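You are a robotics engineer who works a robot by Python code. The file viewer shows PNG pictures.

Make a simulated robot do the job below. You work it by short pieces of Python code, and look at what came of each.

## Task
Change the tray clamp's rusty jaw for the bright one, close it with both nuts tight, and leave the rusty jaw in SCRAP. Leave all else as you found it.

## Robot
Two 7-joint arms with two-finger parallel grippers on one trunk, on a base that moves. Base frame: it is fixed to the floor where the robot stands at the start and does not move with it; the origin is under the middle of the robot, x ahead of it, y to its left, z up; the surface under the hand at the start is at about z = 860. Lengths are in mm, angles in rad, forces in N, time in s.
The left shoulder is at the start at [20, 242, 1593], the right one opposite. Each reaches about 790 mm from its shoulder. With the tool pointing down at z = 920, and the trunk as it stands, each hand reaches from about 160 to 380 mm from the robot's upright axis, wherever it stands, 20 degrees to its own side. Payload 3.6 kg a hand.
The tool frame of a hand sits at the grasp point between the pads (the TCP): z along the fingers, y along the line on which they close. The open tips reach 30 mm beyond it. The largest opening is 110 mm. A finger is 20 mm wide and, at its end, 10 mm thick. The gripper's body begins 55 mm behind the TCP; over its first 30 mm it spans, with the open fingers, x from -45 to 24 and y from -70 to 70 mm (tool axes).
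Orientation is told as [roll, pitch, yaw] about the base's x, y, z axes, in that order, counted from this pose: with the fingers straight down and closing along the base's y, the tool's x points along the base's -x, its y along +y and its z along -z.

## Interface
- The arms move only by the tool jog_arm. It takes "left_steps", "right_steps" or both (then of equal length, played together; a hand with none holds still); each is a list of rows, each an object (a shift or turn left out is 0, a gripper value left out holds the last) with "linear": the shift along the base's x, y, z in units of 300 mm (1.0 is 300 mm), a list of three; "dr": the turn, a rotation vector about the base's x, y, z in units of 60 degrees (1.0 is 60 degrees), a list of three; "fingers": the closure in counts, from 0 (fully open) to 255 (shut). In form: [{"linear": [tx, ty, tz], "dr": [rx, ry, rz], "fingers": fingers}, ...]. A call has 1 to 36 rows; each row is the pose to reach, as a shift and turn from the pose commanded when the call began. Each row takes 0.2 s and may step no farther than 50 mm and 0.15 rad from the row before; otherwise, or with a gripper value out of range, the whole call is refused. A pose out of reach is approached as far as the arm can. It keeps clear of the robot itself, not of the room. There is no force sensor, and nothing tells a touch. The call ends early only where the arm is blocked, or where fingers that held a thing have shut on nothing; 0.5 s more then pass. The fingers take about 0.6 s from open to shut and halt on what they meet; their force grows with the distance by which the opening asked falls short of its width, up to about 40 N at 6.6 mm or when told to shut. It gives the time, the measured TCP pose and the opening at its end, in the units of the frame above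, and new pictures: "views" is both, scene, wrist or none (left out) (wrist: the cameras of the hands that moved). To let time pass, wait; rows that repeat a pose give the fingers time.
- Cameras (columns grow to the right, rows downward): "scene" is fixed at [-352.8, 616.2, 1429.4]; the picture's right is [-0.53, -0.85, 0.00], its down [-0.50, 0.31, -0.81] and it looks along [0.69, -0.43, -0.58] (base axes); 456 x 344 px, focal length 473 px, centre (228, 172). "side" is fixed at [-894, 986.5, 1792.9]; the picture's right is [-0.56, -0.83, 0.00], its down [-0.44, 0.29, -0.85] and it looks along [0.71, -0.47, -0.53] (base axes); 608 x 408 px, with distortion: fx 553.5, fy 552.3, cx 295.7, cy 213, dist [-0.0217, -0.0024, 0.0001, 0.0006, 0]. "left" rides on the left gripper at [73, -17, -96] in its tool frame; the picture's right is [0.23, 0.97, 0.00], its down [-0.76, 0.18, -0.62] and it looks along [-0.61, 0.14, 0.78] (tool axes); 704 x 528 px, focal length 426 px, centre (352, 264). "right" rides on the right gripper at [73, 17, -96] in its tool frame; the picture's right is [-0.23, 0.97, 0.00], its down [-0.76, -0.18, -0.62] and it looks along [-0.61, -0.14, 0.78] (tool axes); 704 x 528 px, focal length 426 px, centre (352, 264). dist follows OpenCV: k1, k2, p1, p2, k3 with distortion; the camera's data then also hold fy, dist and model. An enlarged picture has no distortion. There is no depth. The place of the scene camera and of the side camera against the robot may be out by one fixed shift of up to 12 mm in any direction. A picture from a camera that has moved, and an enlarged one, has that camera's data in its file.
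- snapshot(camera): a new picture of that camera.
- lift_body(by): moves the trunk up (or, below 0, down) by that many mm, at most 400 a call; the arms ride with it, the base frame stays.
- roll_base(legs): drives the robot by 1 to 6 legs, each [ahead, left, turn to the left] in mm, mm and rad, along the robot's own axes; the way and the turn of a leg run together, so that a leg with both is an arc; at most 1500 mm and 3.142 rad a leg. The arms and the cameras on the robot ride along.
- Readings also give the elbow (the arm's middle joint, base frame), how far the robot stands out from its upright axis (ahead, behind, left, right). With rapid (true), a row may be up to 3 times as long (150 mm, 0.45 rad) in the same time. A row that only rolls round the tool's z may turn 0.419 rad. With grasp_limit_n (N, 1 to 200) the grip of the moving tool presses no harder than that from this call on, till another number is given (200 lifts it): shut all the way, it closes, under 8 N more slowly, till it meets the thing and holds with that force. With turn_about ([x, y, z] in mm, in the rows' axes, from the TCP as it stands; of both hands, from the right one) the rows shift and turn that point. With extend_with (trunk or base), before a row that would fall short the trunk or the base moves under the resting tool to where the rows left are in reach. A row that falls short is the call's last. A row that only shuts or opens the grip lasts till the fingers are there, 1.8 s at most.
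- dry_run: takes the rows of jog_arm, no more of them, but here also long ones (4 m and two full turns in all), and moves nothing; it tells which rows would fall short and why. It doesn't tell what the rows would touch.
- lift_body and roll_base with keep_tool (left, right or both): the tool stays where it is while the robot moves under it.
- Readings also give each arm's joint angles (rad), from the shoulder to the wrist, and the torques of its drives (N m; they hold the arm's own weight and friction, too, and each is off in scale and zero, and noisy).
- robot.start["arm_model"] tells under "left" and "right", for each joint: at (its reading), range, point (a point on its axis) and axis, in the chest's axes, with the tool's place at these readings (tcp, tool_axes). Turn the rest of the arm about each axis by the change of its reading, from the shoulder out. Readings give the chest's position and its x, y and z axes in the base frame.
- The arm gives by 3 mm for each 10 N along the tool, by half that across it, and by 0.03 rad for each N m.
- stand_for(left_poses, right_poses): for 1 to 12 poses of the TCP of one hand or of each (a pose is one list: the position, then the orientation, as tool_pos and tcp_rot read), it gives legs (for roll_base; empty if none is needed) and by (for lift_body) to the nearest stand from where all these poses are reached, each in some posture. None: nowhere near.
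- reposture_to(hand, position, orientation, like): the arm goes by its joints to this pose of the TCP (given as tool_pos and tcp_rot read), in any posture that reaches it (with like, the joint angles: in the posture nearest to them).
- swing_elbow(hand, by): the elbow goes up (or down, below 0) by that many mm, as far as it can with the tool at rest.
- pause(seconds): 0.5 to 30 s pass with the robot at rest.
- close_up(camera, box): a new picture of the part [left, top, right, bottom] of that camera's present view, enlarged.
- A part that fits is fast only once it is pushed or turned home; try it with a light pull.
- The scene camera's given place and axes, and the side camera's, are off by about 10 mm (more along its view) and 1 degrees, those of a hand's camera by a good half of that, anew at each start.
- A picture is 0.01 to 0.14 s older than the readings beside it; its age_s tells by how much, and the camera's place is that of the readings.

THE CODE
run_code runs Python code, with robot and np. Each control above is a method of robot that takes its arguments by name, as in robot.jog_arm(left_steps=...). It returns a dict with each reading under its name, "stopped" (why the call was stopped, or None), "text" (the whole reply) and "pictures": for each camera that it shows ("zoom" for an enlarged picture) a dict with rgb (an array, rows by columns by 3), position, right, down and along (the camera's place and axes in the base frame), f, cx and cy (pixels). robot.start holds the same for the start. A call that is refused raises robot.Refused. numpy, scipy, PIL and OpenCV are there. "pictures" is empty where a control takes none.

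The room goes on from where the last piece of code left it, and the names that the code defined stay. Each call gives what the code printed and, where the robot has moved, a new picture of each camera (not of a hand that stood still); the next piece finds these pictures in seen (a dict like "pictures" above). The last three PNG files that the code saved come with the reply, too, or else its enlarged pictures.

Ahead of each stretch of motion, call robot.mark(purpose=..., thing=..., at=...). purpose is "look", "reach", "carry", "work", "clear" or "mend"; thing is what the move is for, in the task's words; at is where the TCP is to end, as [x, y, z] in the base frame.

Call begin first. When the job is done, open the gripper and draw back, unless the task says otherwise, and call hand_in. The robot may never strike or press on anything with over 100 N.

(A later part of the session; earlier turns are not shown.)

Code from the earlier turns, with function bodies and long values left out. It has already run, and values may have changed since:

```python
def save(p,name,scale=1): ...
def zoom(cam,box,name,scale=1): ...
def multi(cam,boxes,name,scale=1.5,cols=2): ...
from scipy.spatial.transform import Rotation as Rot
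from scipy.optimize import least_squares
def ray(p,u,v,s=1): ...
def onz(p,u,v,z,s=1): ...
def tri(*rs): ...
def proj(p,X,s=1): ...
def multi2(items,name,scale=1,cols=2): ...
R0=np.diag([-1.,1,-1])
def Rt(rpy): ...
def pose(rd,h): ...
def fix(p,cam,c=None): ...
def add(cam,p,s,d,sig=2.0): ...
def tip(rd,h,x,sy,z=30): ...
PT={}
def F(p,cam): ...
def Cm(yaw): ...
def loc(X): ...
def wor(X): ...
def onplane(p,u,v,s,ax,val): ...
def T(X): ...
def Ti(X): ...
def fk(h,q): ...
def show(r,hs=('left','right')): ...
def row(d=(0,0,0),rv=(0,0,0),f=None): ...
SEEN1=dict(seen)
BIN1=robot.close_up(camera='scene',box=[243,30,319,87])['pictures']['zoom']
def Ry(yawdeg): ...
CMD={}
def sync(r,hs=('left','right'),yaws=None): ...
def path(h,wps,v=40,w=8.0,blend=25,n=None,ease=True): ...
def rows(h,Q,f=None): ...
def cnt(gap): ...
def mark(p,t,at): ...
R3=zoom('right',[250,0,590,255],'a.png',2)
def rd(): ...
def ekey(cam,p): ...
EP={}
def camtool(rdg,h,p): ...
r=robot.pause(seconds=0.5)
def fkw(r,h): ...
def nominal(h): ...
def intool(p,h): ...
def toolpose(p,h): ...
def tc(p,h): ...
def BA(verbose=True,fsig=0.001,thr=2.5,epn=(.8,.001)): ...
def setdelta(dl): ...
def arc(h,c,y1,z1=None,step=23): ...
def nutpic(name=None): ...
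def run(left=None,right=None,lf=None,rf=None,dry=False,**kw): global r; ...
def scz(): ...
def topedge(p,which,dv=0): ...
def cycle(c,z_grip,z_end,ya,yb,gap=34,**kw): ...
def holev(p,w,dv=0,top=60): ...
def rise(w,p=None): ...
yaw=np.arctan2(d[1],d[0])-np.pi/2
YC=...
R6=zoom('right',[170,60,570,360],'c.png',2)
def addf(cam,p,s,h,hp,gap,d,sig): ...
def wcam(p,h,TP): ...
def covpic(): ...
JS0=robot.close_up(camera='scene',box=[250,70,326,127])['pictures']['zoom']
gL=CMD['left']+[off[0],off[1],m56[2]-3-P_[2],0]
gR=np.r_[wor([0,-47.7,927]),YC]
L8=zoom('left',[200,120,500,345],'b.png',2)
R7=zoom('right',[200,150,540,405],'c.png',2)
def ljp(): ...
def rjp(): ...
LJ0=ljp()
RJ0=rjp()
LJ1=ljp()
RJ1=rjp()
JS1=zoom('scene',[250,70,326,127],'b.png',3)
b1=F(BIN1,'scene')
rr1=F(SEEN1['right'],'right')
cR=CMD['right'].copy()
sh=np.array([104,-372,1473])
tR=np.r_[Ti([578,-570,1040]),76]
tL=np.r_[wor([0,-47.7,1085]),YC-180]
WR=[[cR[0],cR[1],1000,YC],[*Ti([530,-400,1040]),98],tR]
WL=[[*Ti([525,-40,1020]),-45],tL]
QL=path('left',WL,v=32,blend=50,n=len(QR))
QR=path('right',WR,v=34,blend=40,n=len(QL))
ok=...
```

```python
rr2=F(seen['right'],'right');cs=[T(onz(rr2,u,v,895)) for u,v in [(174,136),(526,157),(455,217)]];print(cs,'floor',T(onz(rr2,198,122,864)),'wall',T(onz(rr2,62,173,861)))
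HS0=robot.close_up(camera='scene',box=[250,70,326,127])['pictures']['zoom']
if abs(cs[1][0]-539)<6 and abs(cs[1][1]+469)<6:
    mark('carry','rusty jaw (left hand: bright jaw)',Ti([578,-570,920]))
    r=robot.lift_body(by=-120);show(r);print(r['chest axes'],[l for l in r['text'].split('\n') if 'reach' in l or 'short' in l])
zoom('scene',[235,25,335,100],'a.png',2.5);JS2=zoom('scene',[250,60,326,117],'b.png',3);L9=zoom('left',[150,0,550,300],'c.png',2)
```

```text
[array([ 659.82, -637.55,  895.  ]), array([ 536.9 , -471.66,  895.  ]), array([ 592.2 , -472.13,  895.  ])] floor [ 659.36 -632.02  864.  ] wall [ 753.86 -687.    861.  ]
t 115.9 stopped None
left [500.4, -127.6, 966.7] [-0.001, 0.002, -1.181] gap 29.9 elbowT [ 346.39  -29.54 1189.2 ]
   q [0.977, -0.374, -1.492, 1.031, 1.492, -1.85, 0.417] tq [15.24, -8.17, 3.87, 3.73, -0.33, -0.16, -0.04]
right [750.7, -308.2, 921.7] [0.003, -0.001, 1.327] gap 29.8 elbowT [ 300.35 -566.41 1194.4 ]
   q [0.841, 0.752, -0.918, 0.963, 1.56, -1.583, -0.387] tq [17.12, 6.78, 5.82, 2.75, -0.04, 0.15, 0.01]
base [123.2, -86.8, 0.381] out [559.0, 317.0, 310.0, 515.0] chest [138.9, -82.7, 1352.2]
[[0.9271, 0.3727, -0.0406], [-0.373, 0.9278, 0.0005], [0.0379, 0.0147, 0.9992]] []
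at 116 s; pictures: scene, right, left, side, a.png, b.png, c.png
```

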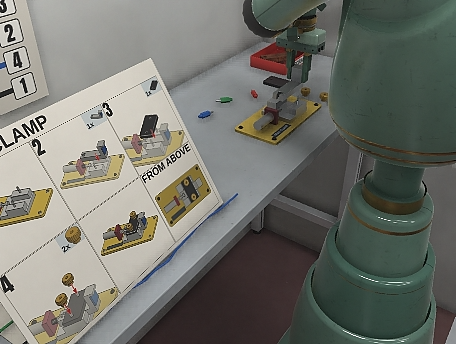

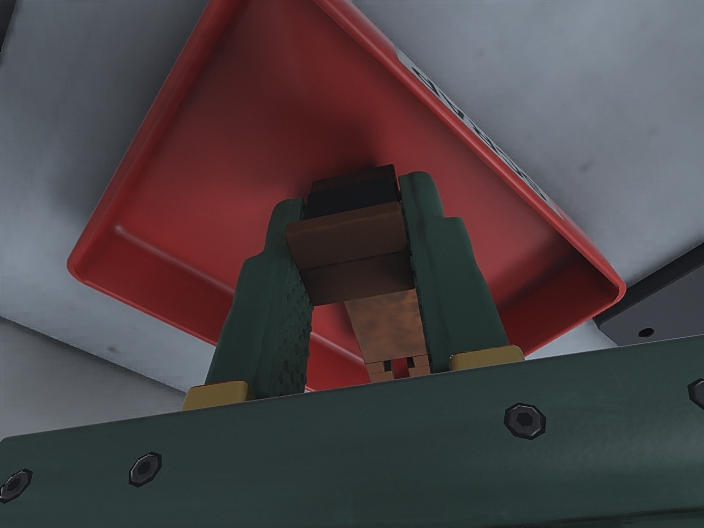

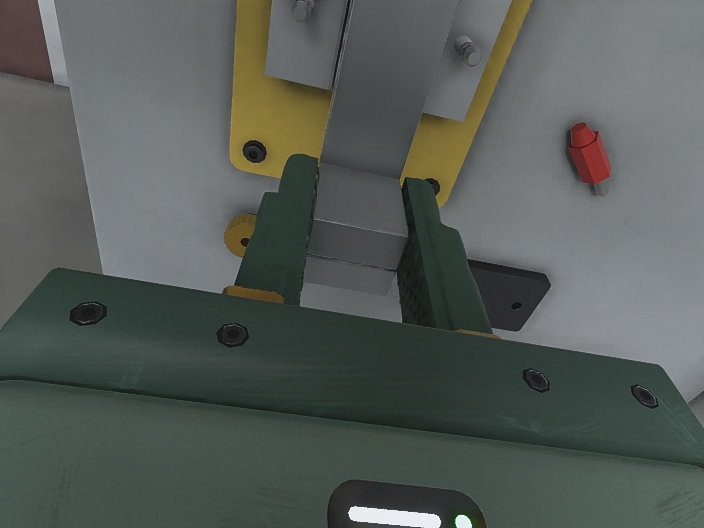

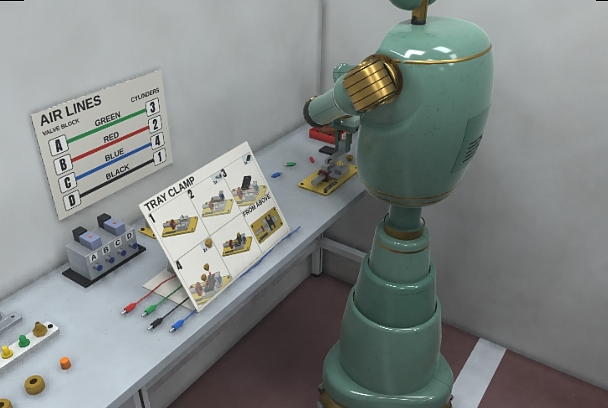

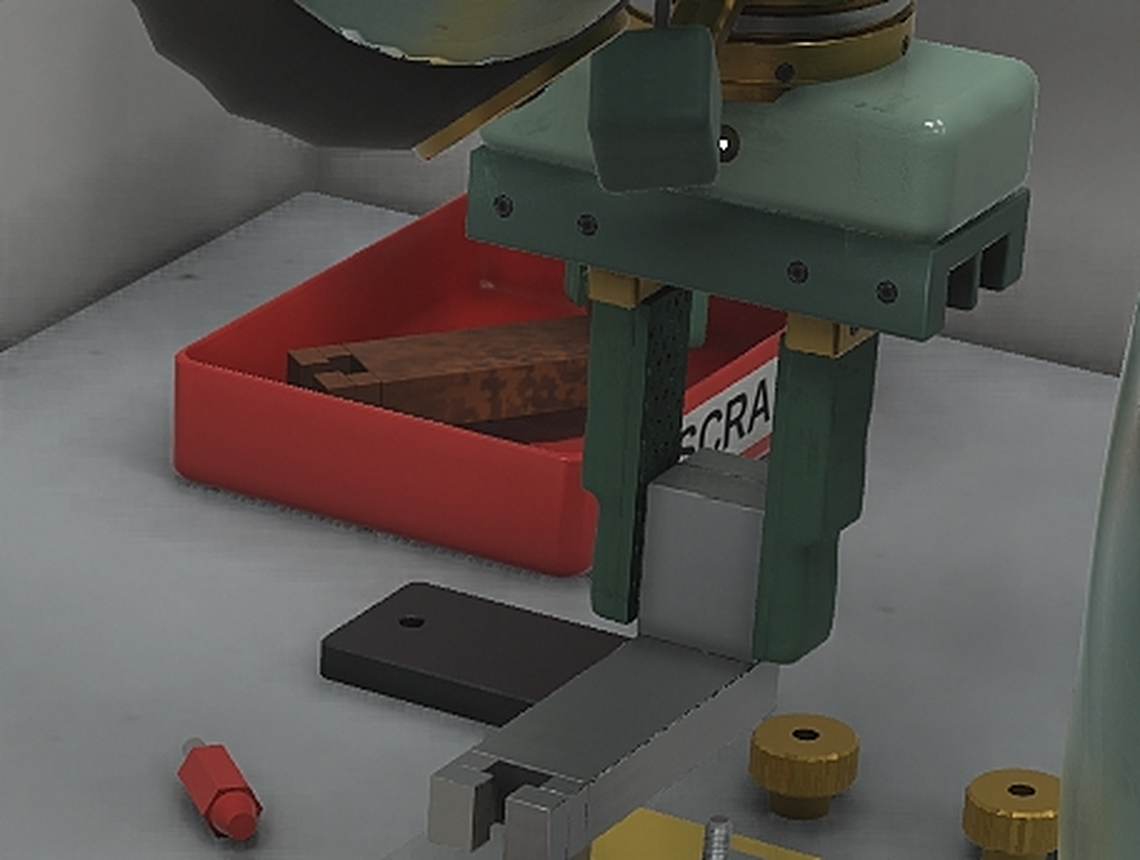

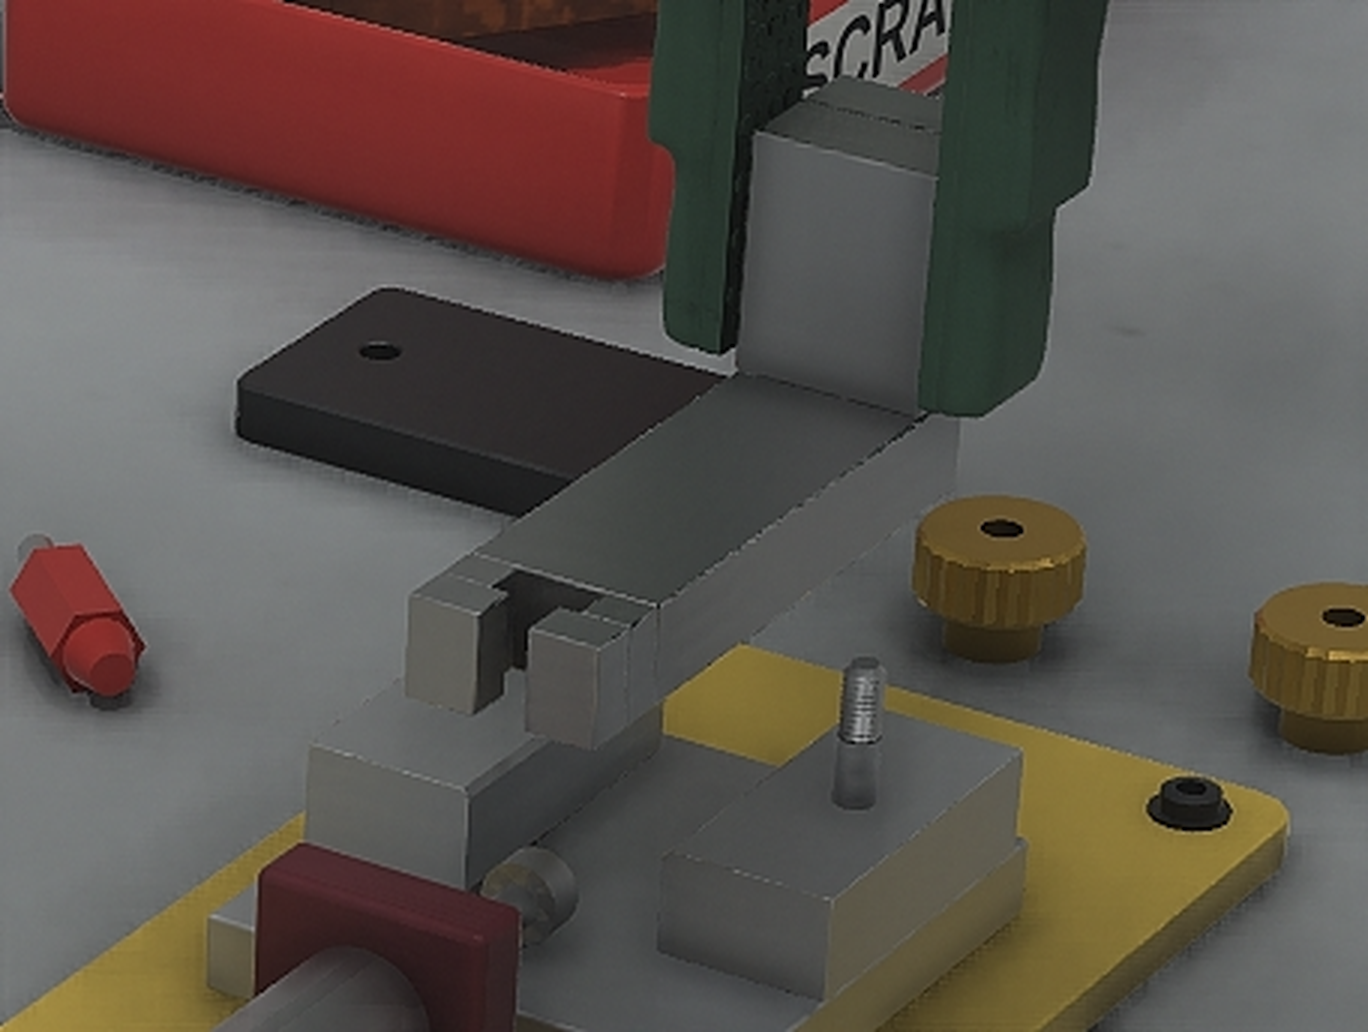

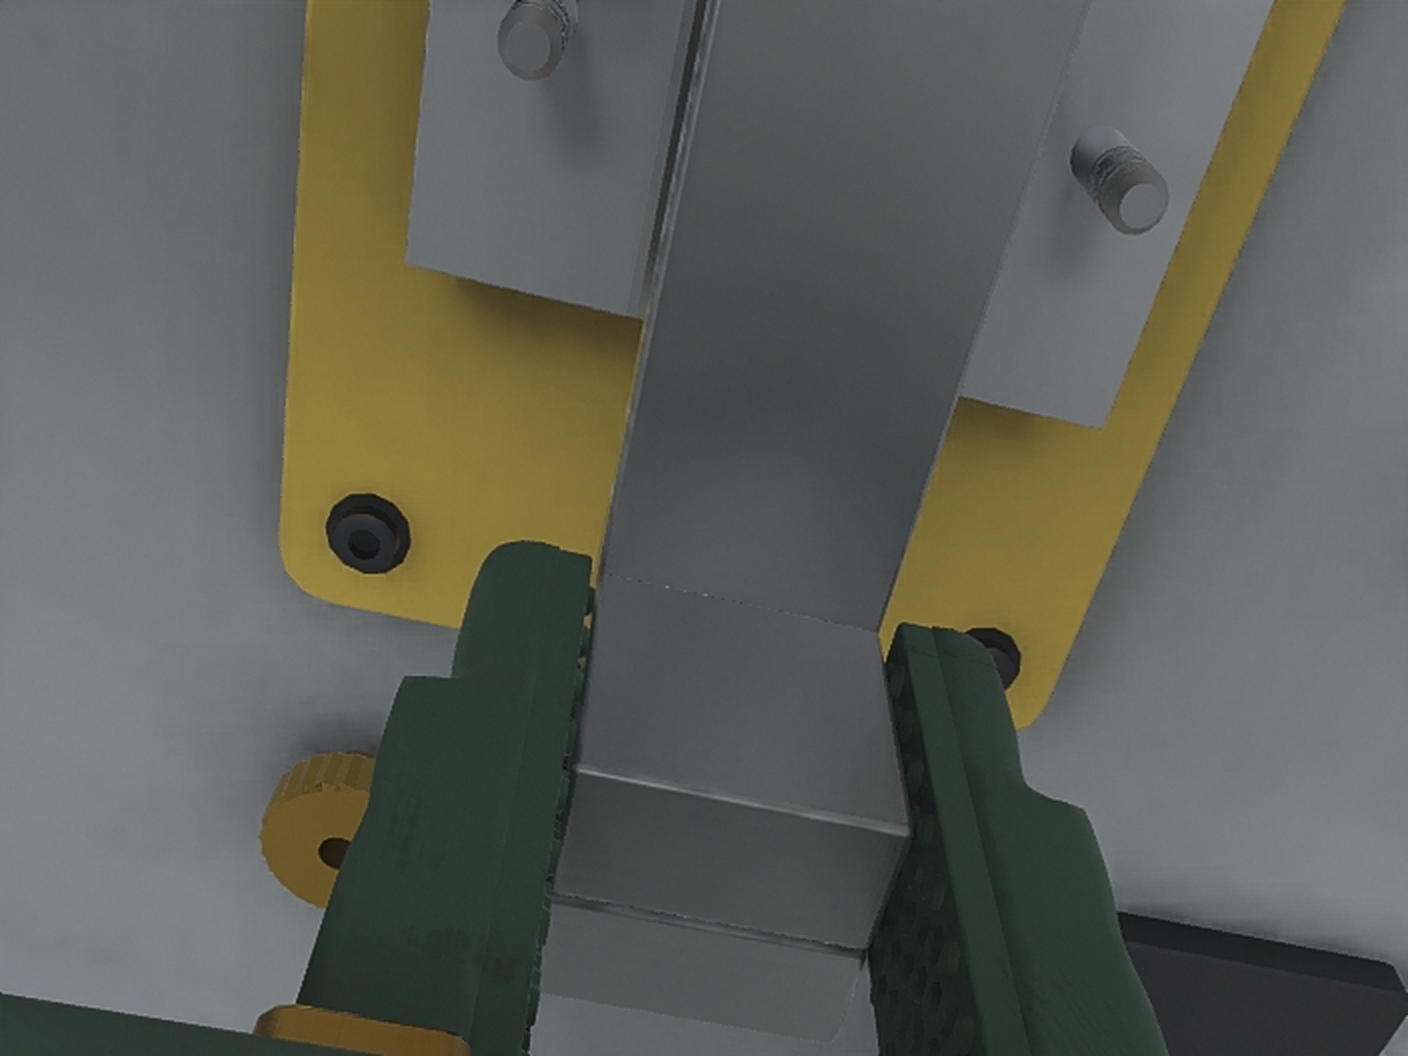

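```python
add('left',L9,2,dict(TN=(529,49),TF=(1141,207),G4=(405,263),G2=(1104,429),S3=(364,542)))
addf('scene',JS2,3,'left',L9,29.9,{(10,1):(720,354),(10,-1):(919,411)},3)
addf('left',L9,2,'left',L9,29.9,{(10,-1):(593,557),(10,1):(899,622)},3)
BA(verbose=['TN','TF','K1','K2','G1','J1','J2','J3','J4','B1'])
TP=EP[ekey('left',L9)];print('tcp',TP[0],loc(TP[0]),Rot.from_matrix(TP[1]@R0).as_euler('xyz',degrees=True))
l9=wcam(L9,'left',TP);js2=F(JS2,'scene')
JM={n:loc(PT[n]) for n in('K1','K2','J1','J2','J3','J4')}
JM['K1b']=JM['K1']-[0,0,15.8];JM['K2b']=JM['K2']-[0,0,15.8];JM['I1']=np.r_[JM['J1'][:2],JM['K1'][2]];JM['I4']=np.r_[JM['J4'][:2],JM['K1'][2]]
ref=dict(K1=(396,854),K2=(583,910),J1=(735,391),J2=(820,329),K2b=(578,1007))
print('scene bias',{n:np.array(uv)-proj(js2,wor(JM[n]),3) for n,uv in ref.items()})
def jawfit(views):
    c=np.array([0,-47.7,895])
    def X(x,p): return Rot.from_rotvec(x[3:]).apply(np.array(p)-c)+c+x[:3]
    def res(x): return np.concatenate([(proj(cam,wor(X(x,JM[n])),s)-uv)/2 for cam,s,d in views for n,uv in d.items()])
    o=least_squares(res,np.zeros(6));sd=np.sqrt(np.diag(np.linalg.inv(o.jac.T@o.jac)))
    print('shift',o.x[:3],'rot deg',np.degrees(o.x[3:]),'sd',sd[:3],np.degrees(sd[3:]),'rms px',2*np.sqrt((o.fun**2).mean()))
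    print('slot bottom off',X(o.x,[0,36.5,879.2])-[0,36.5,879.2],'heel off',X(o.x,[0,-28,879.2])-[0,-28,879.2]);return o.x
LV=dict(J4=(577,767),J1=(912,835),I4=(603,573),I1=(881,632),J2=(837,1043))
SV=dict(K1=(410,592),K2=(598,648),K1b=(405,694),K2b=(593,751),J1=(755,131),J2=(840,76),I1=(737,373),I4=(920,419))
jawfit([(l9,2,LV)]);xj=jawfit([(l9,2,LV),(js2,3,SV)])
r3=wcam(R3,'right',EP[ekey('right',R3)]);r6=wcam(R6,'right',EP[ekey('right',R6)]);zk=PT['K1'][2]
print('slot',[loc(onz(r3,u,v,zk,2)) for u,v in [(665,71),(657,144),(776,153),(787,82)]])
print('head top',[loc(onz(r3,u,v,893.2,2)) for u,v in [(716,81),(712,142)]],loc(onz(r6,730,716,893.2,2)))
a=HS0['rgb'].astype(int);b=JS0['rgb'].astype(int)
save({'rgb':np.hstack([a[190:280,130:230],b[190:280,130:230]])},'a.png',7)
```

```text
scene [ -0.95   2.59 -15.53] [ 0.96 -0.08  0.36] sd [1.9  1.64 2.35] [0.09 0.09 0.07]
side [  5.13   9.18 -17.13] [-0.27 -0.57 -0.41] sd [3.99 3.73 4.88] [0.11 0.12 0.12]
left [ -0.9    4.71 -11.4 ] [-0.63 -0.25  0.01] sd [0.32 0.31 0.4 ] [0.1  0.1  0.08]
right [-1.62 -2.42  2.36] [ 0.12 -0.    0.32] sd [0.26 0.22 0.29] [0.07 0.09 0.08]
B1 [423.32 -48.83 879.19] loc [-41.78  53.7  879.19]
G1 [510.64 -41.11 895.5 ] loc [ 41.95  27.71 895.5 ]
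J1 [ 511.24 -114.3   931.42] loc [ 14.73 -40.24 931.42]
J2 [ 520.88 -138.05  931.4 ] loc [ 14.63 -65.87 931.4 ]
J3 [ 493.75 -149.01  931.43] loc [-14.63 -65.72 931.43]
J4 [ 483.75 -125.45  931.42] loc [-14.94 -40.12 931.42]
K1 [477.38 -31.58 894.93] loc [ 14.79  49.14 894.93]
K2 [449.9  -42.71 894.96] loc [-14.87  49.27 894.96]
TF [510.12 -71.12 916.71] loc [ 30.07   0.14 916.71]
TN [454.42 -93.96 916.75] loc [-30.13   0.14 916.75]
rms 0.5249231045169148
  out ('left', 'G1', (750, 741)) [ 5.28 -1.48]
tcp [ 500.56 -127.27  966.86] [ -0.08 -48.18 966.86] [ -0.12   0.08 -67.7 ]
scene bias {'K1': array([-0.  ,  1.91]), 'K2': array([1.73, 1.11]), 'J1': array([3.16, 2.22]), 'J2': array([ 0.79, -0.17]), 'K2b': array([ 3.55, -4.31])}
shift [ 0.54 -1.91 37.22] rot deg [ 0.09 -0.22  0.53] sd [0.18 0.33 0.53] [0.34 0.3  0.34] rms px 1.373998387289435
slot bottom off [-0.17 -1.89 37.36] heel off [ 0.42 -1.89 37.25]
shift [ 0.2  -1.09 38.46] rot deg [ 0.27  0.11 -0.15] sd [0.13 0.15 0.19] [0.13 0.22 0.13] rms px 2.032255383328323
slot bottom off [ 0.39 -1.02 38.85] heel off [ 0.22 -1.01 38.55]
slot [array([ -7.14,  40.75, 894.93]), array([ -6.86,  33.21, 894.93]), array([  7.34,  33.34, 894.93]), array([  7.13,  40.72, 894.93])]
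head top [array([ -0.81,  39.96, 893.2 ]), array([ -0.15,  33.63, 893.2 ])] [  0.14  40.78 893.2 ]
at 116 s; pictures: a.png
```

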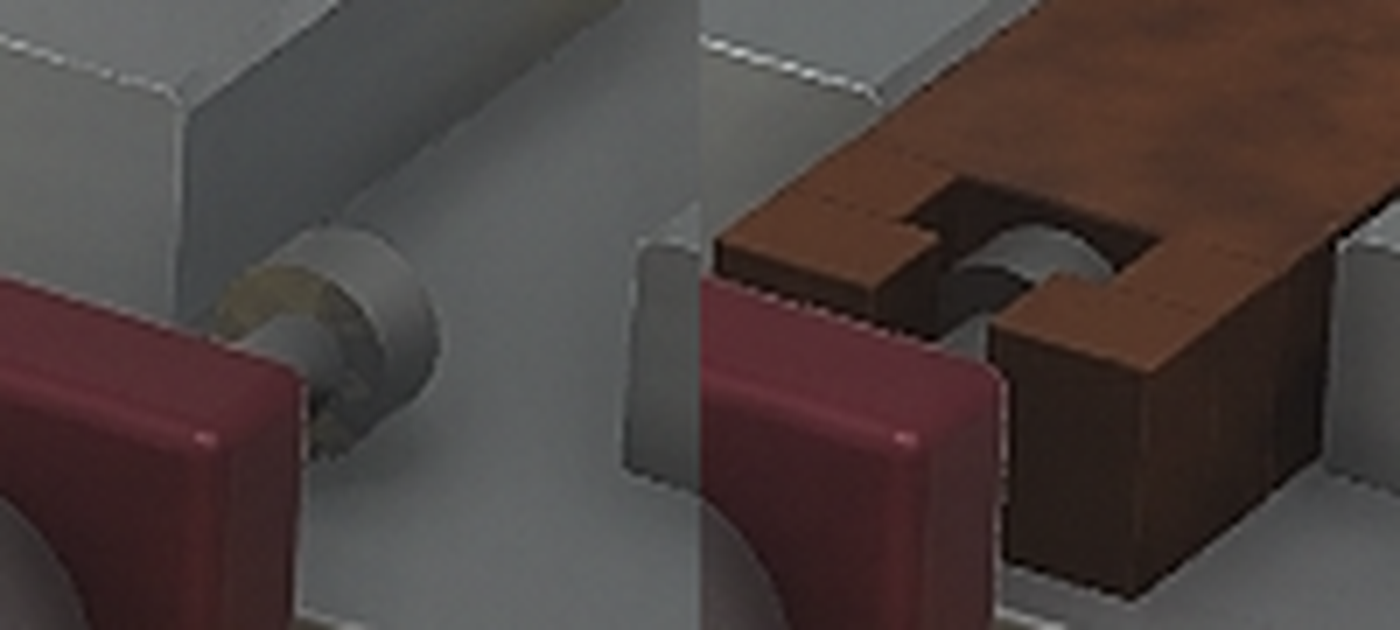

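```python
P8,R8=EP[ekey('left',L8)];print([(PT[n]-P8)@R8 for n in('N5','N6','N3','N4')])
CMD['left'][:3]=TP[0];CMD['right'][:3]=[750.9,-308.1,921.5]
def dl(v): return np.r_[Cm(yaw)@np.array(v[:3],float),v[3] if len(v)>3 else 0]
cL=CMD['left'].copy();cR=CMD['right'].copy()
QL=[cL+dl([-.2,.7,-8]),cL+dl([-.3,1.0,-16]),cL+dl([-.3,1.0,-19.5])]
QR=[cR+[0,0,-z,0] for z in(5,8.5,10.3)]
if run(QL,QR,dry=True):
    mark('carry','rusty jaw',QR[-1]);ok=run(QL,QR);show(r)
RJ2=rjp();save(RJ2,'a.png')
JS3=zoom('scene',[250,60,326,117],'b.png',3);L10=zoom('left',[150,0,550,300],'c.png',2)
```

```text
[array([  7.53, -14.06,  -3.51]), array([ 7.5 , 15.06, -3.61]), array([ 96.5 , -13.92,  33.08]), array([96.51, 15.71, 33.  ])]
dry: every row is in reach
t 116.8 stopped None
left [498.8, -126.9, 945.4] [-0.001, 0.002, -1.181] gap 29.9 elbowT [ 337.44  -34.51 1180.  ]
   q [0.946, -0.384, -1.51, 0.974, 1.443, -1.787, 0.361] tq [15.27, -7.57, 3.66, 4.39, -0.27, -0.27, 0.03]
right [749.7, -308.3, 911.0] [0.001, -0.003, 1.329] gap 29.8 elbowT [ 300.82 -563.69 1191.5 ]
   q [0.834, 0.735, -0.918, 0.929, 1.541, -1.55, -0.415] tq [15.87, 6.89, 5.63, 2.72, 0.06, -0.03, 0.07]
base [123.2, -86.8, 0.381] out [559.0, 317.0, 311.0, 512.0] chest [139.0, -82.5, 1352.2]
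at 117 s; pictures: scene, right, left, side, a.png, b.png, c.png
```

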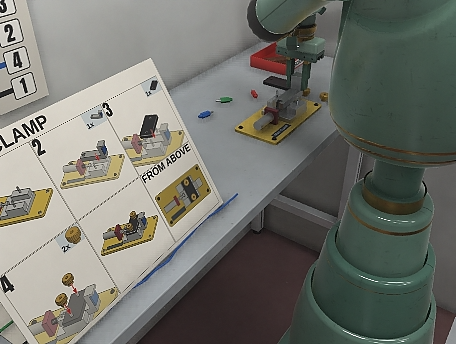

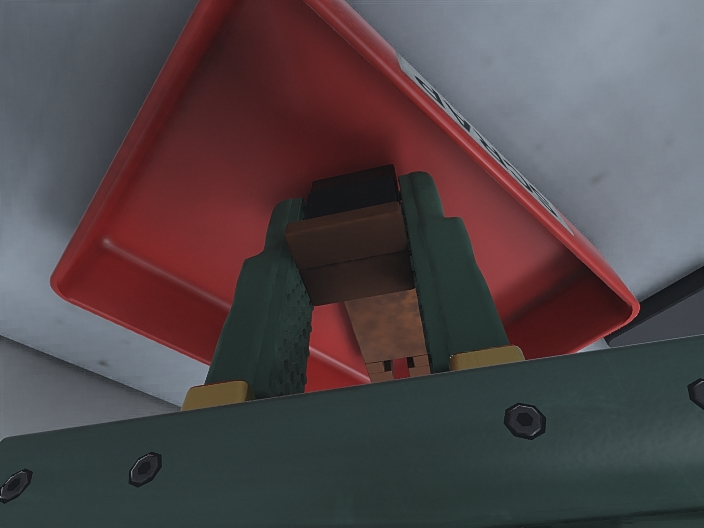

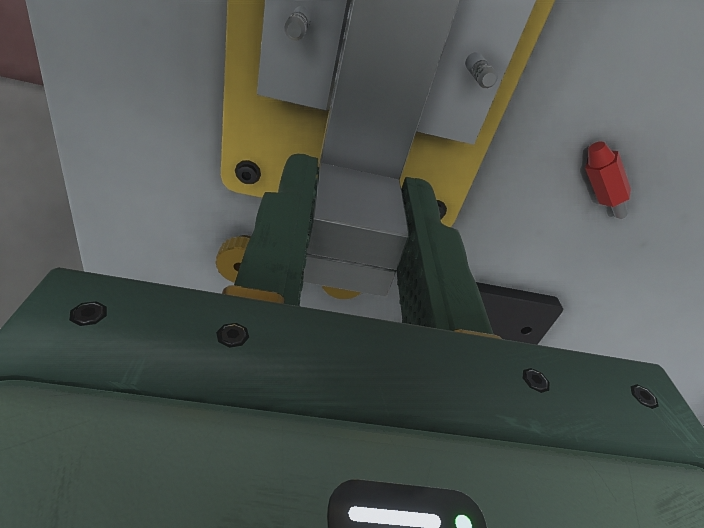

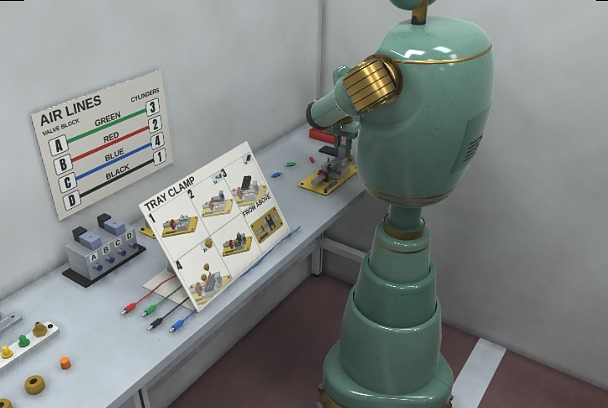

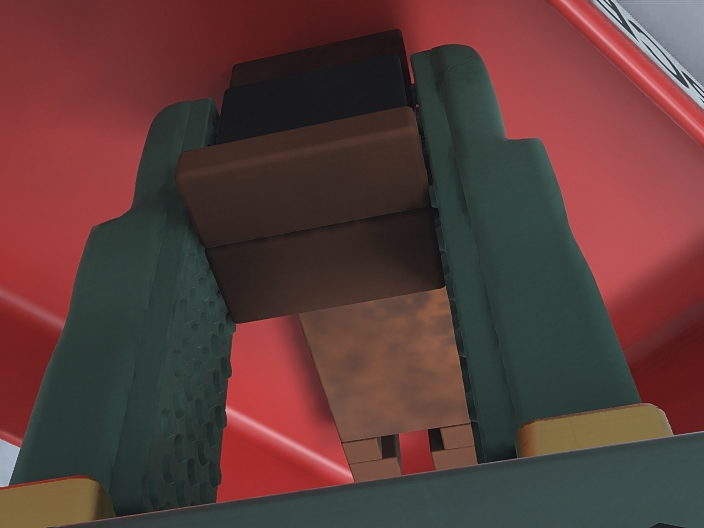

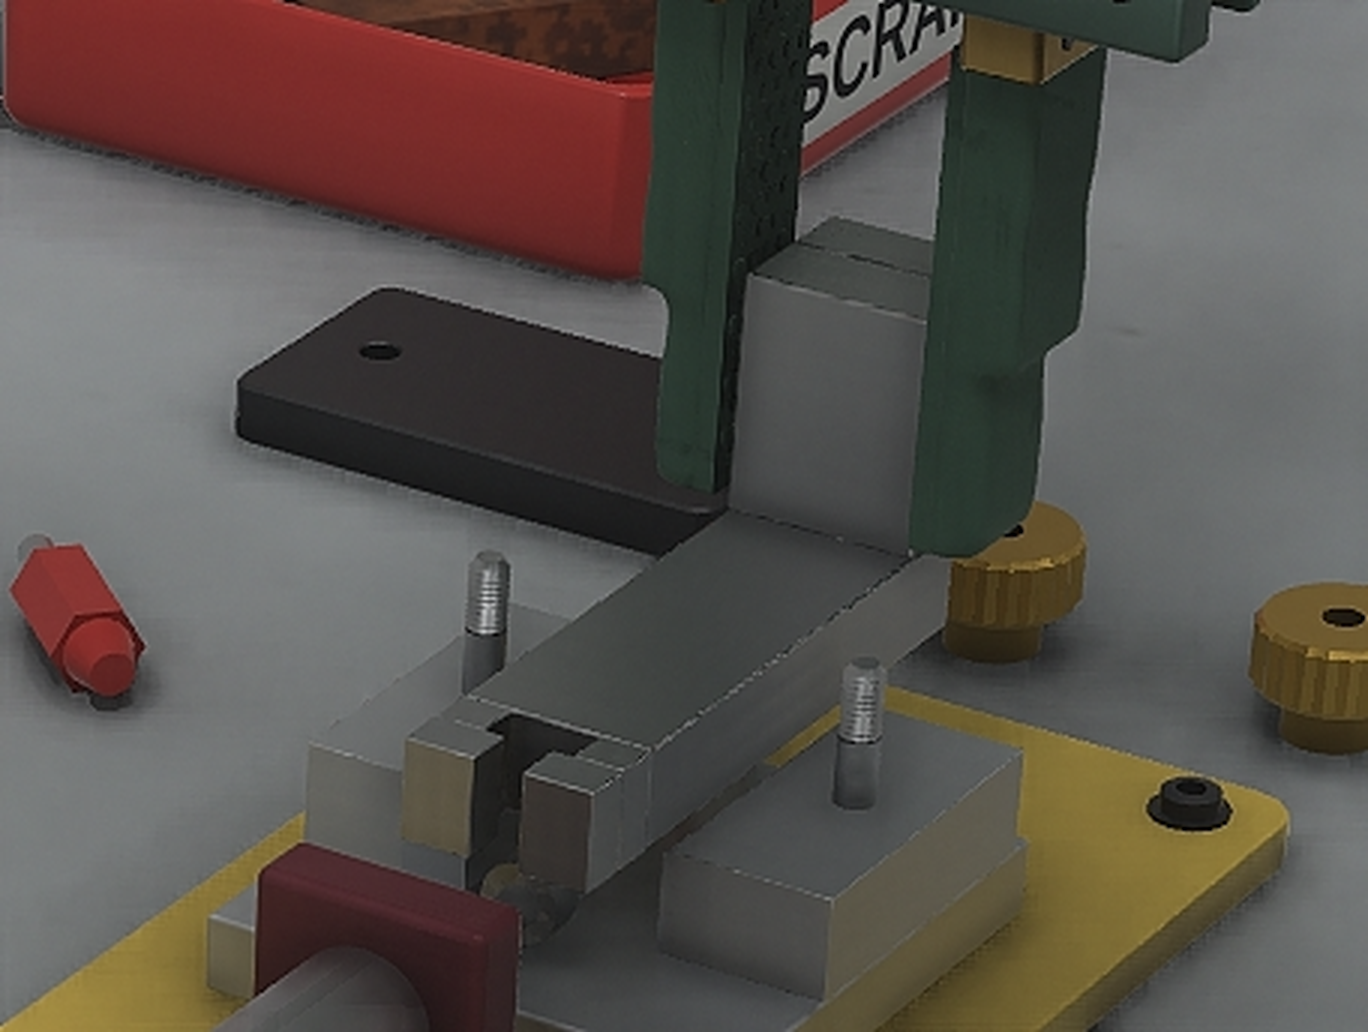

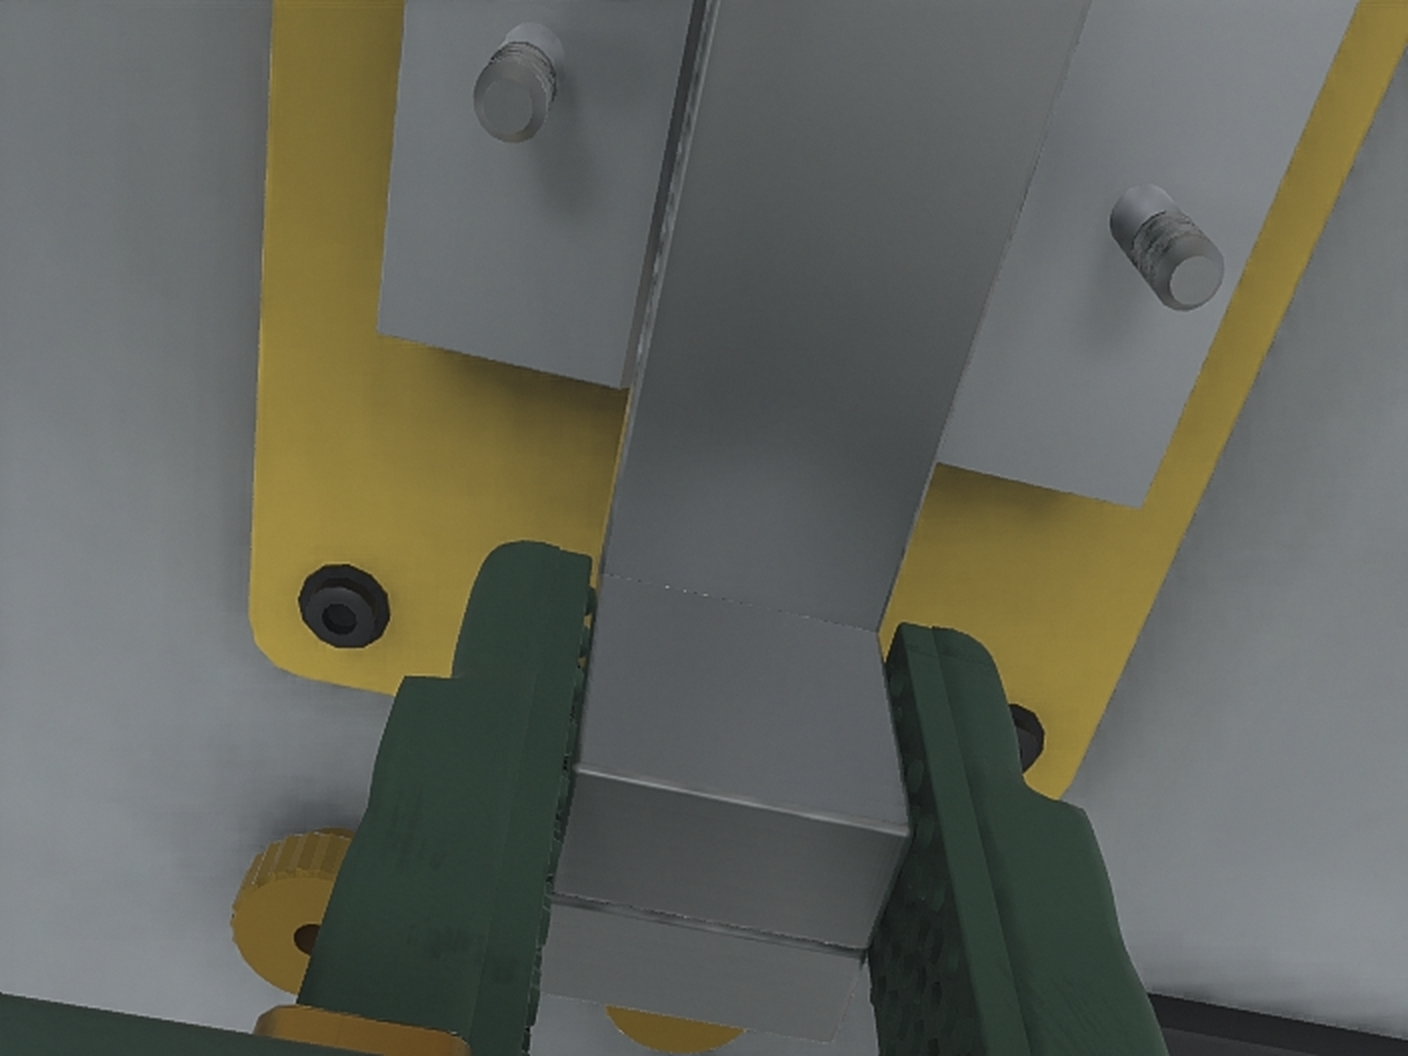

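```python
def pnp(p,h,s,d,sig=2.0,prior=(1.0,.001)):
    P0,Rr=toolpose(p,h);cam=tc(p,h);X=np.array([PT[n] for n in d]);uv=np.array(list(d.values()))
    def tp(x): return P0+x[:3],Rot.from_rotvec(x[3:]).as_matrix()@Rr
    def res(x):
        P,R=tp(x);return np.r_[((proj(cam,(X-P)@R,s)-uv)/sig).ravel(),x[:3]/prior[0],x[3:]/prior[1]]
    o=least_squares(res,np.zeros(6),x_scale=[1,1,1,.001,.001,.001]);P,R=tp(o.x)
    print('pnp',loc(P),Rot.from_matrix(R@R0).as_euler('xyz',degrees=True),'rms px',sig*np.sqrt((o.fun[:-6]**2).mean()));return P,R
TP=pnp(L10,'left',2,dict(TN=(508,106),TF=(1193,281),G4=(376,332),G2=(1142,509),S3=(339,618)));print('cmd',loc(CMD['left'][:3]))
SV=dict(K1=(405,737),K2=(592,793),K1b=(401,841),K2b=(587,896),J1=(749,274),J2=(834,216),I1=(729,509),I4=(912,557))
xj=jawfit([(wcam(L10,'left',TP),2,LV),(js2,3,SV)])
for dz in (17,17.5,18): print(dz,{n:(loc(onz(js2,*SV[n],JM[n][2]+dz,3))-loc(onz(js2,*ref[n],JM[n][2],3)))[:2] for n in('K1','K2','J1','J2')})
wR=np.r_[Ti([545,-520,1000]),98]
mark('clear','rusty jaw',wR)
cR=CMD['right'].copy()
QR=np.vstack([cR,path('right',[[cR[0],cR[1],985,cR[3]],wR],v=32,blend=25)])
if run(right=QR,dry=True): ok=run(right=QR,rf=cnt(48));show(r)
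JS4=zoom('scene',[250,60,326,117],'b.png',3);L11=zoom('left',[150,0,550,300],'c.png',2)
```

```text
pnp [ -0.52 -47.38 945.93] [ -0.12   0.23 -67.64] rms px 1.0156726856451974
cmd [ -0.38 -47.18 947.36]
shift [-0.38 -0.47 17.5 ] rot deg [ 0.01  0.14 -0.  ] sd [0.13 0.16 0.2 ] [0.13 0.23 0.13] rms px 2.2866555341424015
slot bottom off [-0.41 -0.47 17.52] heel off [-0.42 -0.47 17.51]
17 {'K1': array([ 0.58, -1.8 ]), 'K2': array([ 0.58, -1.42]), 'J1': array([ 0.33, -2.23]), 'J2': array([-0.1 , -1.32])}
17.5 {'K1': array([ 0.07, -0.92]), 'K2': array([ 0.11, -0.54]), 'J1': array([-0.21, -1.18]), 'J2': array([-0.65, -0.26])}
18 {'K1': array([-0.43, -0.03]), 'K2': array([-0.37,  0.35]), 'J1': array([-0.75, -0.14]), 'J2': array([-1.19,  0.81])}
dry: every row is in reach
t 118.9 stopped None
left [498.9, -126.7, 945.4] [-0.001, 0.003, -1.181] gap 29.9 elbowT [ 337.18  -29.87 1181.3 ]
   q [0.946, -0.382, -1.51, 0.974, 1.443, -1.787, 0.363] tq [15.15, -8.1, 3.67, 4.46, -0.25, -0.22, 0.01]
right [700.2, -273.9, 998.5] [-0.001, -0.002, 1.712] gap 47.9 elbowT [ 269.78 -608.02 1218.5 ]
   q [0.826, 0.935, -0.925, 1.48, 1.71, -1.815, -0.349] tq [13.23, 6.53, 7.28, 2.45, 0.07, 0.01, 0.0]
base [123.2, -86.8, 0.381] out [526.0, 317.0, 311.0, 553.0] chest [139.0, -82.5, 1352.1]
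at 119 s; pictures: scene, right, side, b.png, c.png
```

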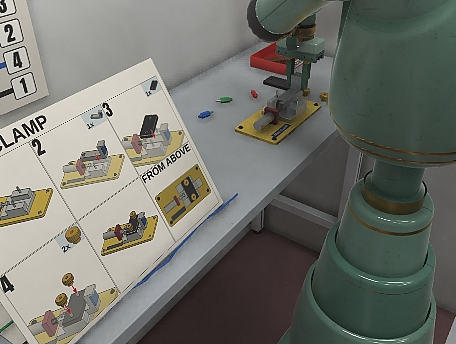

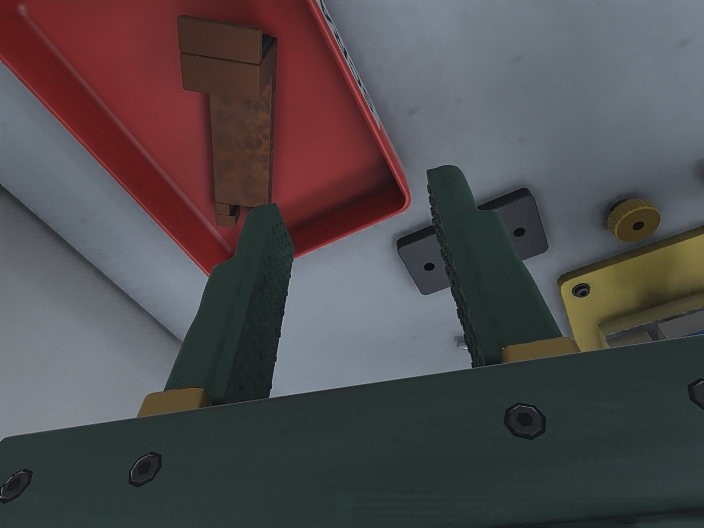

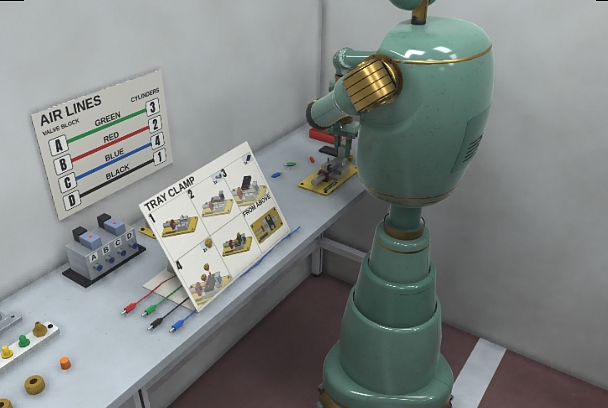

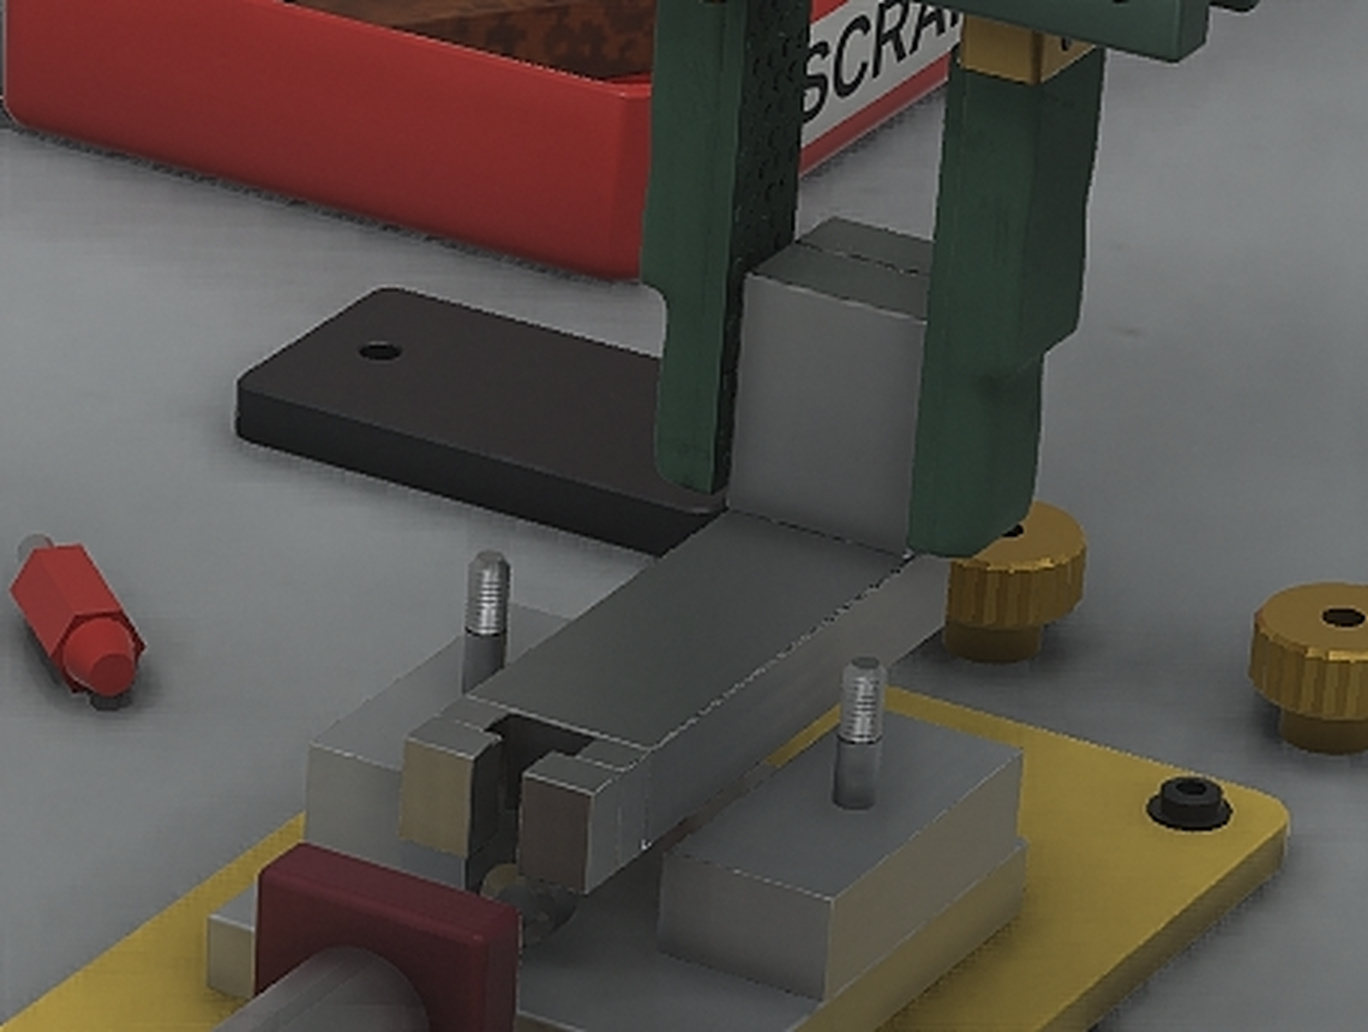

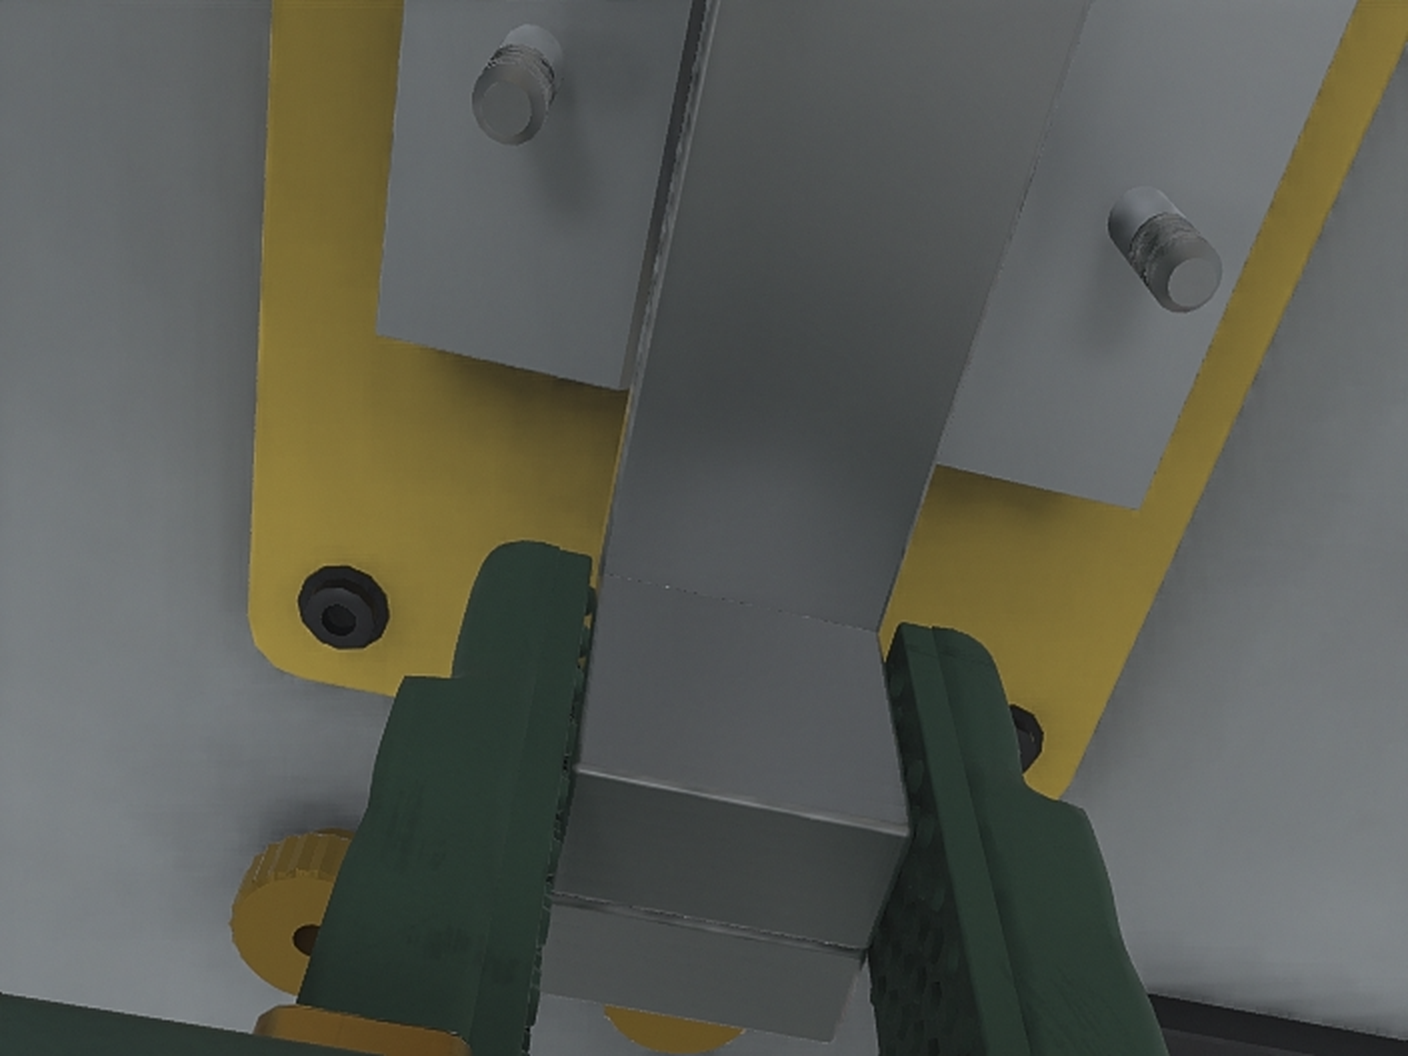

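```python
cL=CMD['left'].copy();seat=cL+dl([.25,.35,-17.5])
mark('carry','bright jaw',seat)
ok=run(left=[cL+dl([.25,.35,-z]) for z in(1.5,4.5,8)]);show(r)
JS4=zoom('scene',[250,60,326,117],'b.png',3);L11=zoom('left',[150,0,550,300],'c.png',2)
```

```text
t 119.9 stopped None
left [499.8, -126.6, 936.7] [-0.001, 0.003, -1.181] gap 29.9 elbowT [ 337.49  -30.43 1183.  ]
   q [0.955, -0.387, -1.546, 0.946, 1.45, -1.738, 0.34] tq [14.79, -8.71, 3.86, 4.41, -0.17, -0.19, 0.03]
right [700.3, -273.9, 998.5] [-0.001, -0.002, 1.71] gap 47.9 elbowT [ 269.78 -608.02 1218.5 ]
   q [0.827, 0.935, -0.923, 1.48, 1.712, -1.817, -0.347] tq [13.59, 6.78, 6.75, 2.58, 0.0, 0.01, 0.05]
base [123.2, -86.8, 0.381] out [526.0, 317.0, 311.0, 553.0] chest [138.2, -81.3, 1351.8]
at 120 s; pictures: scene, left, side, b.png, c.png
```

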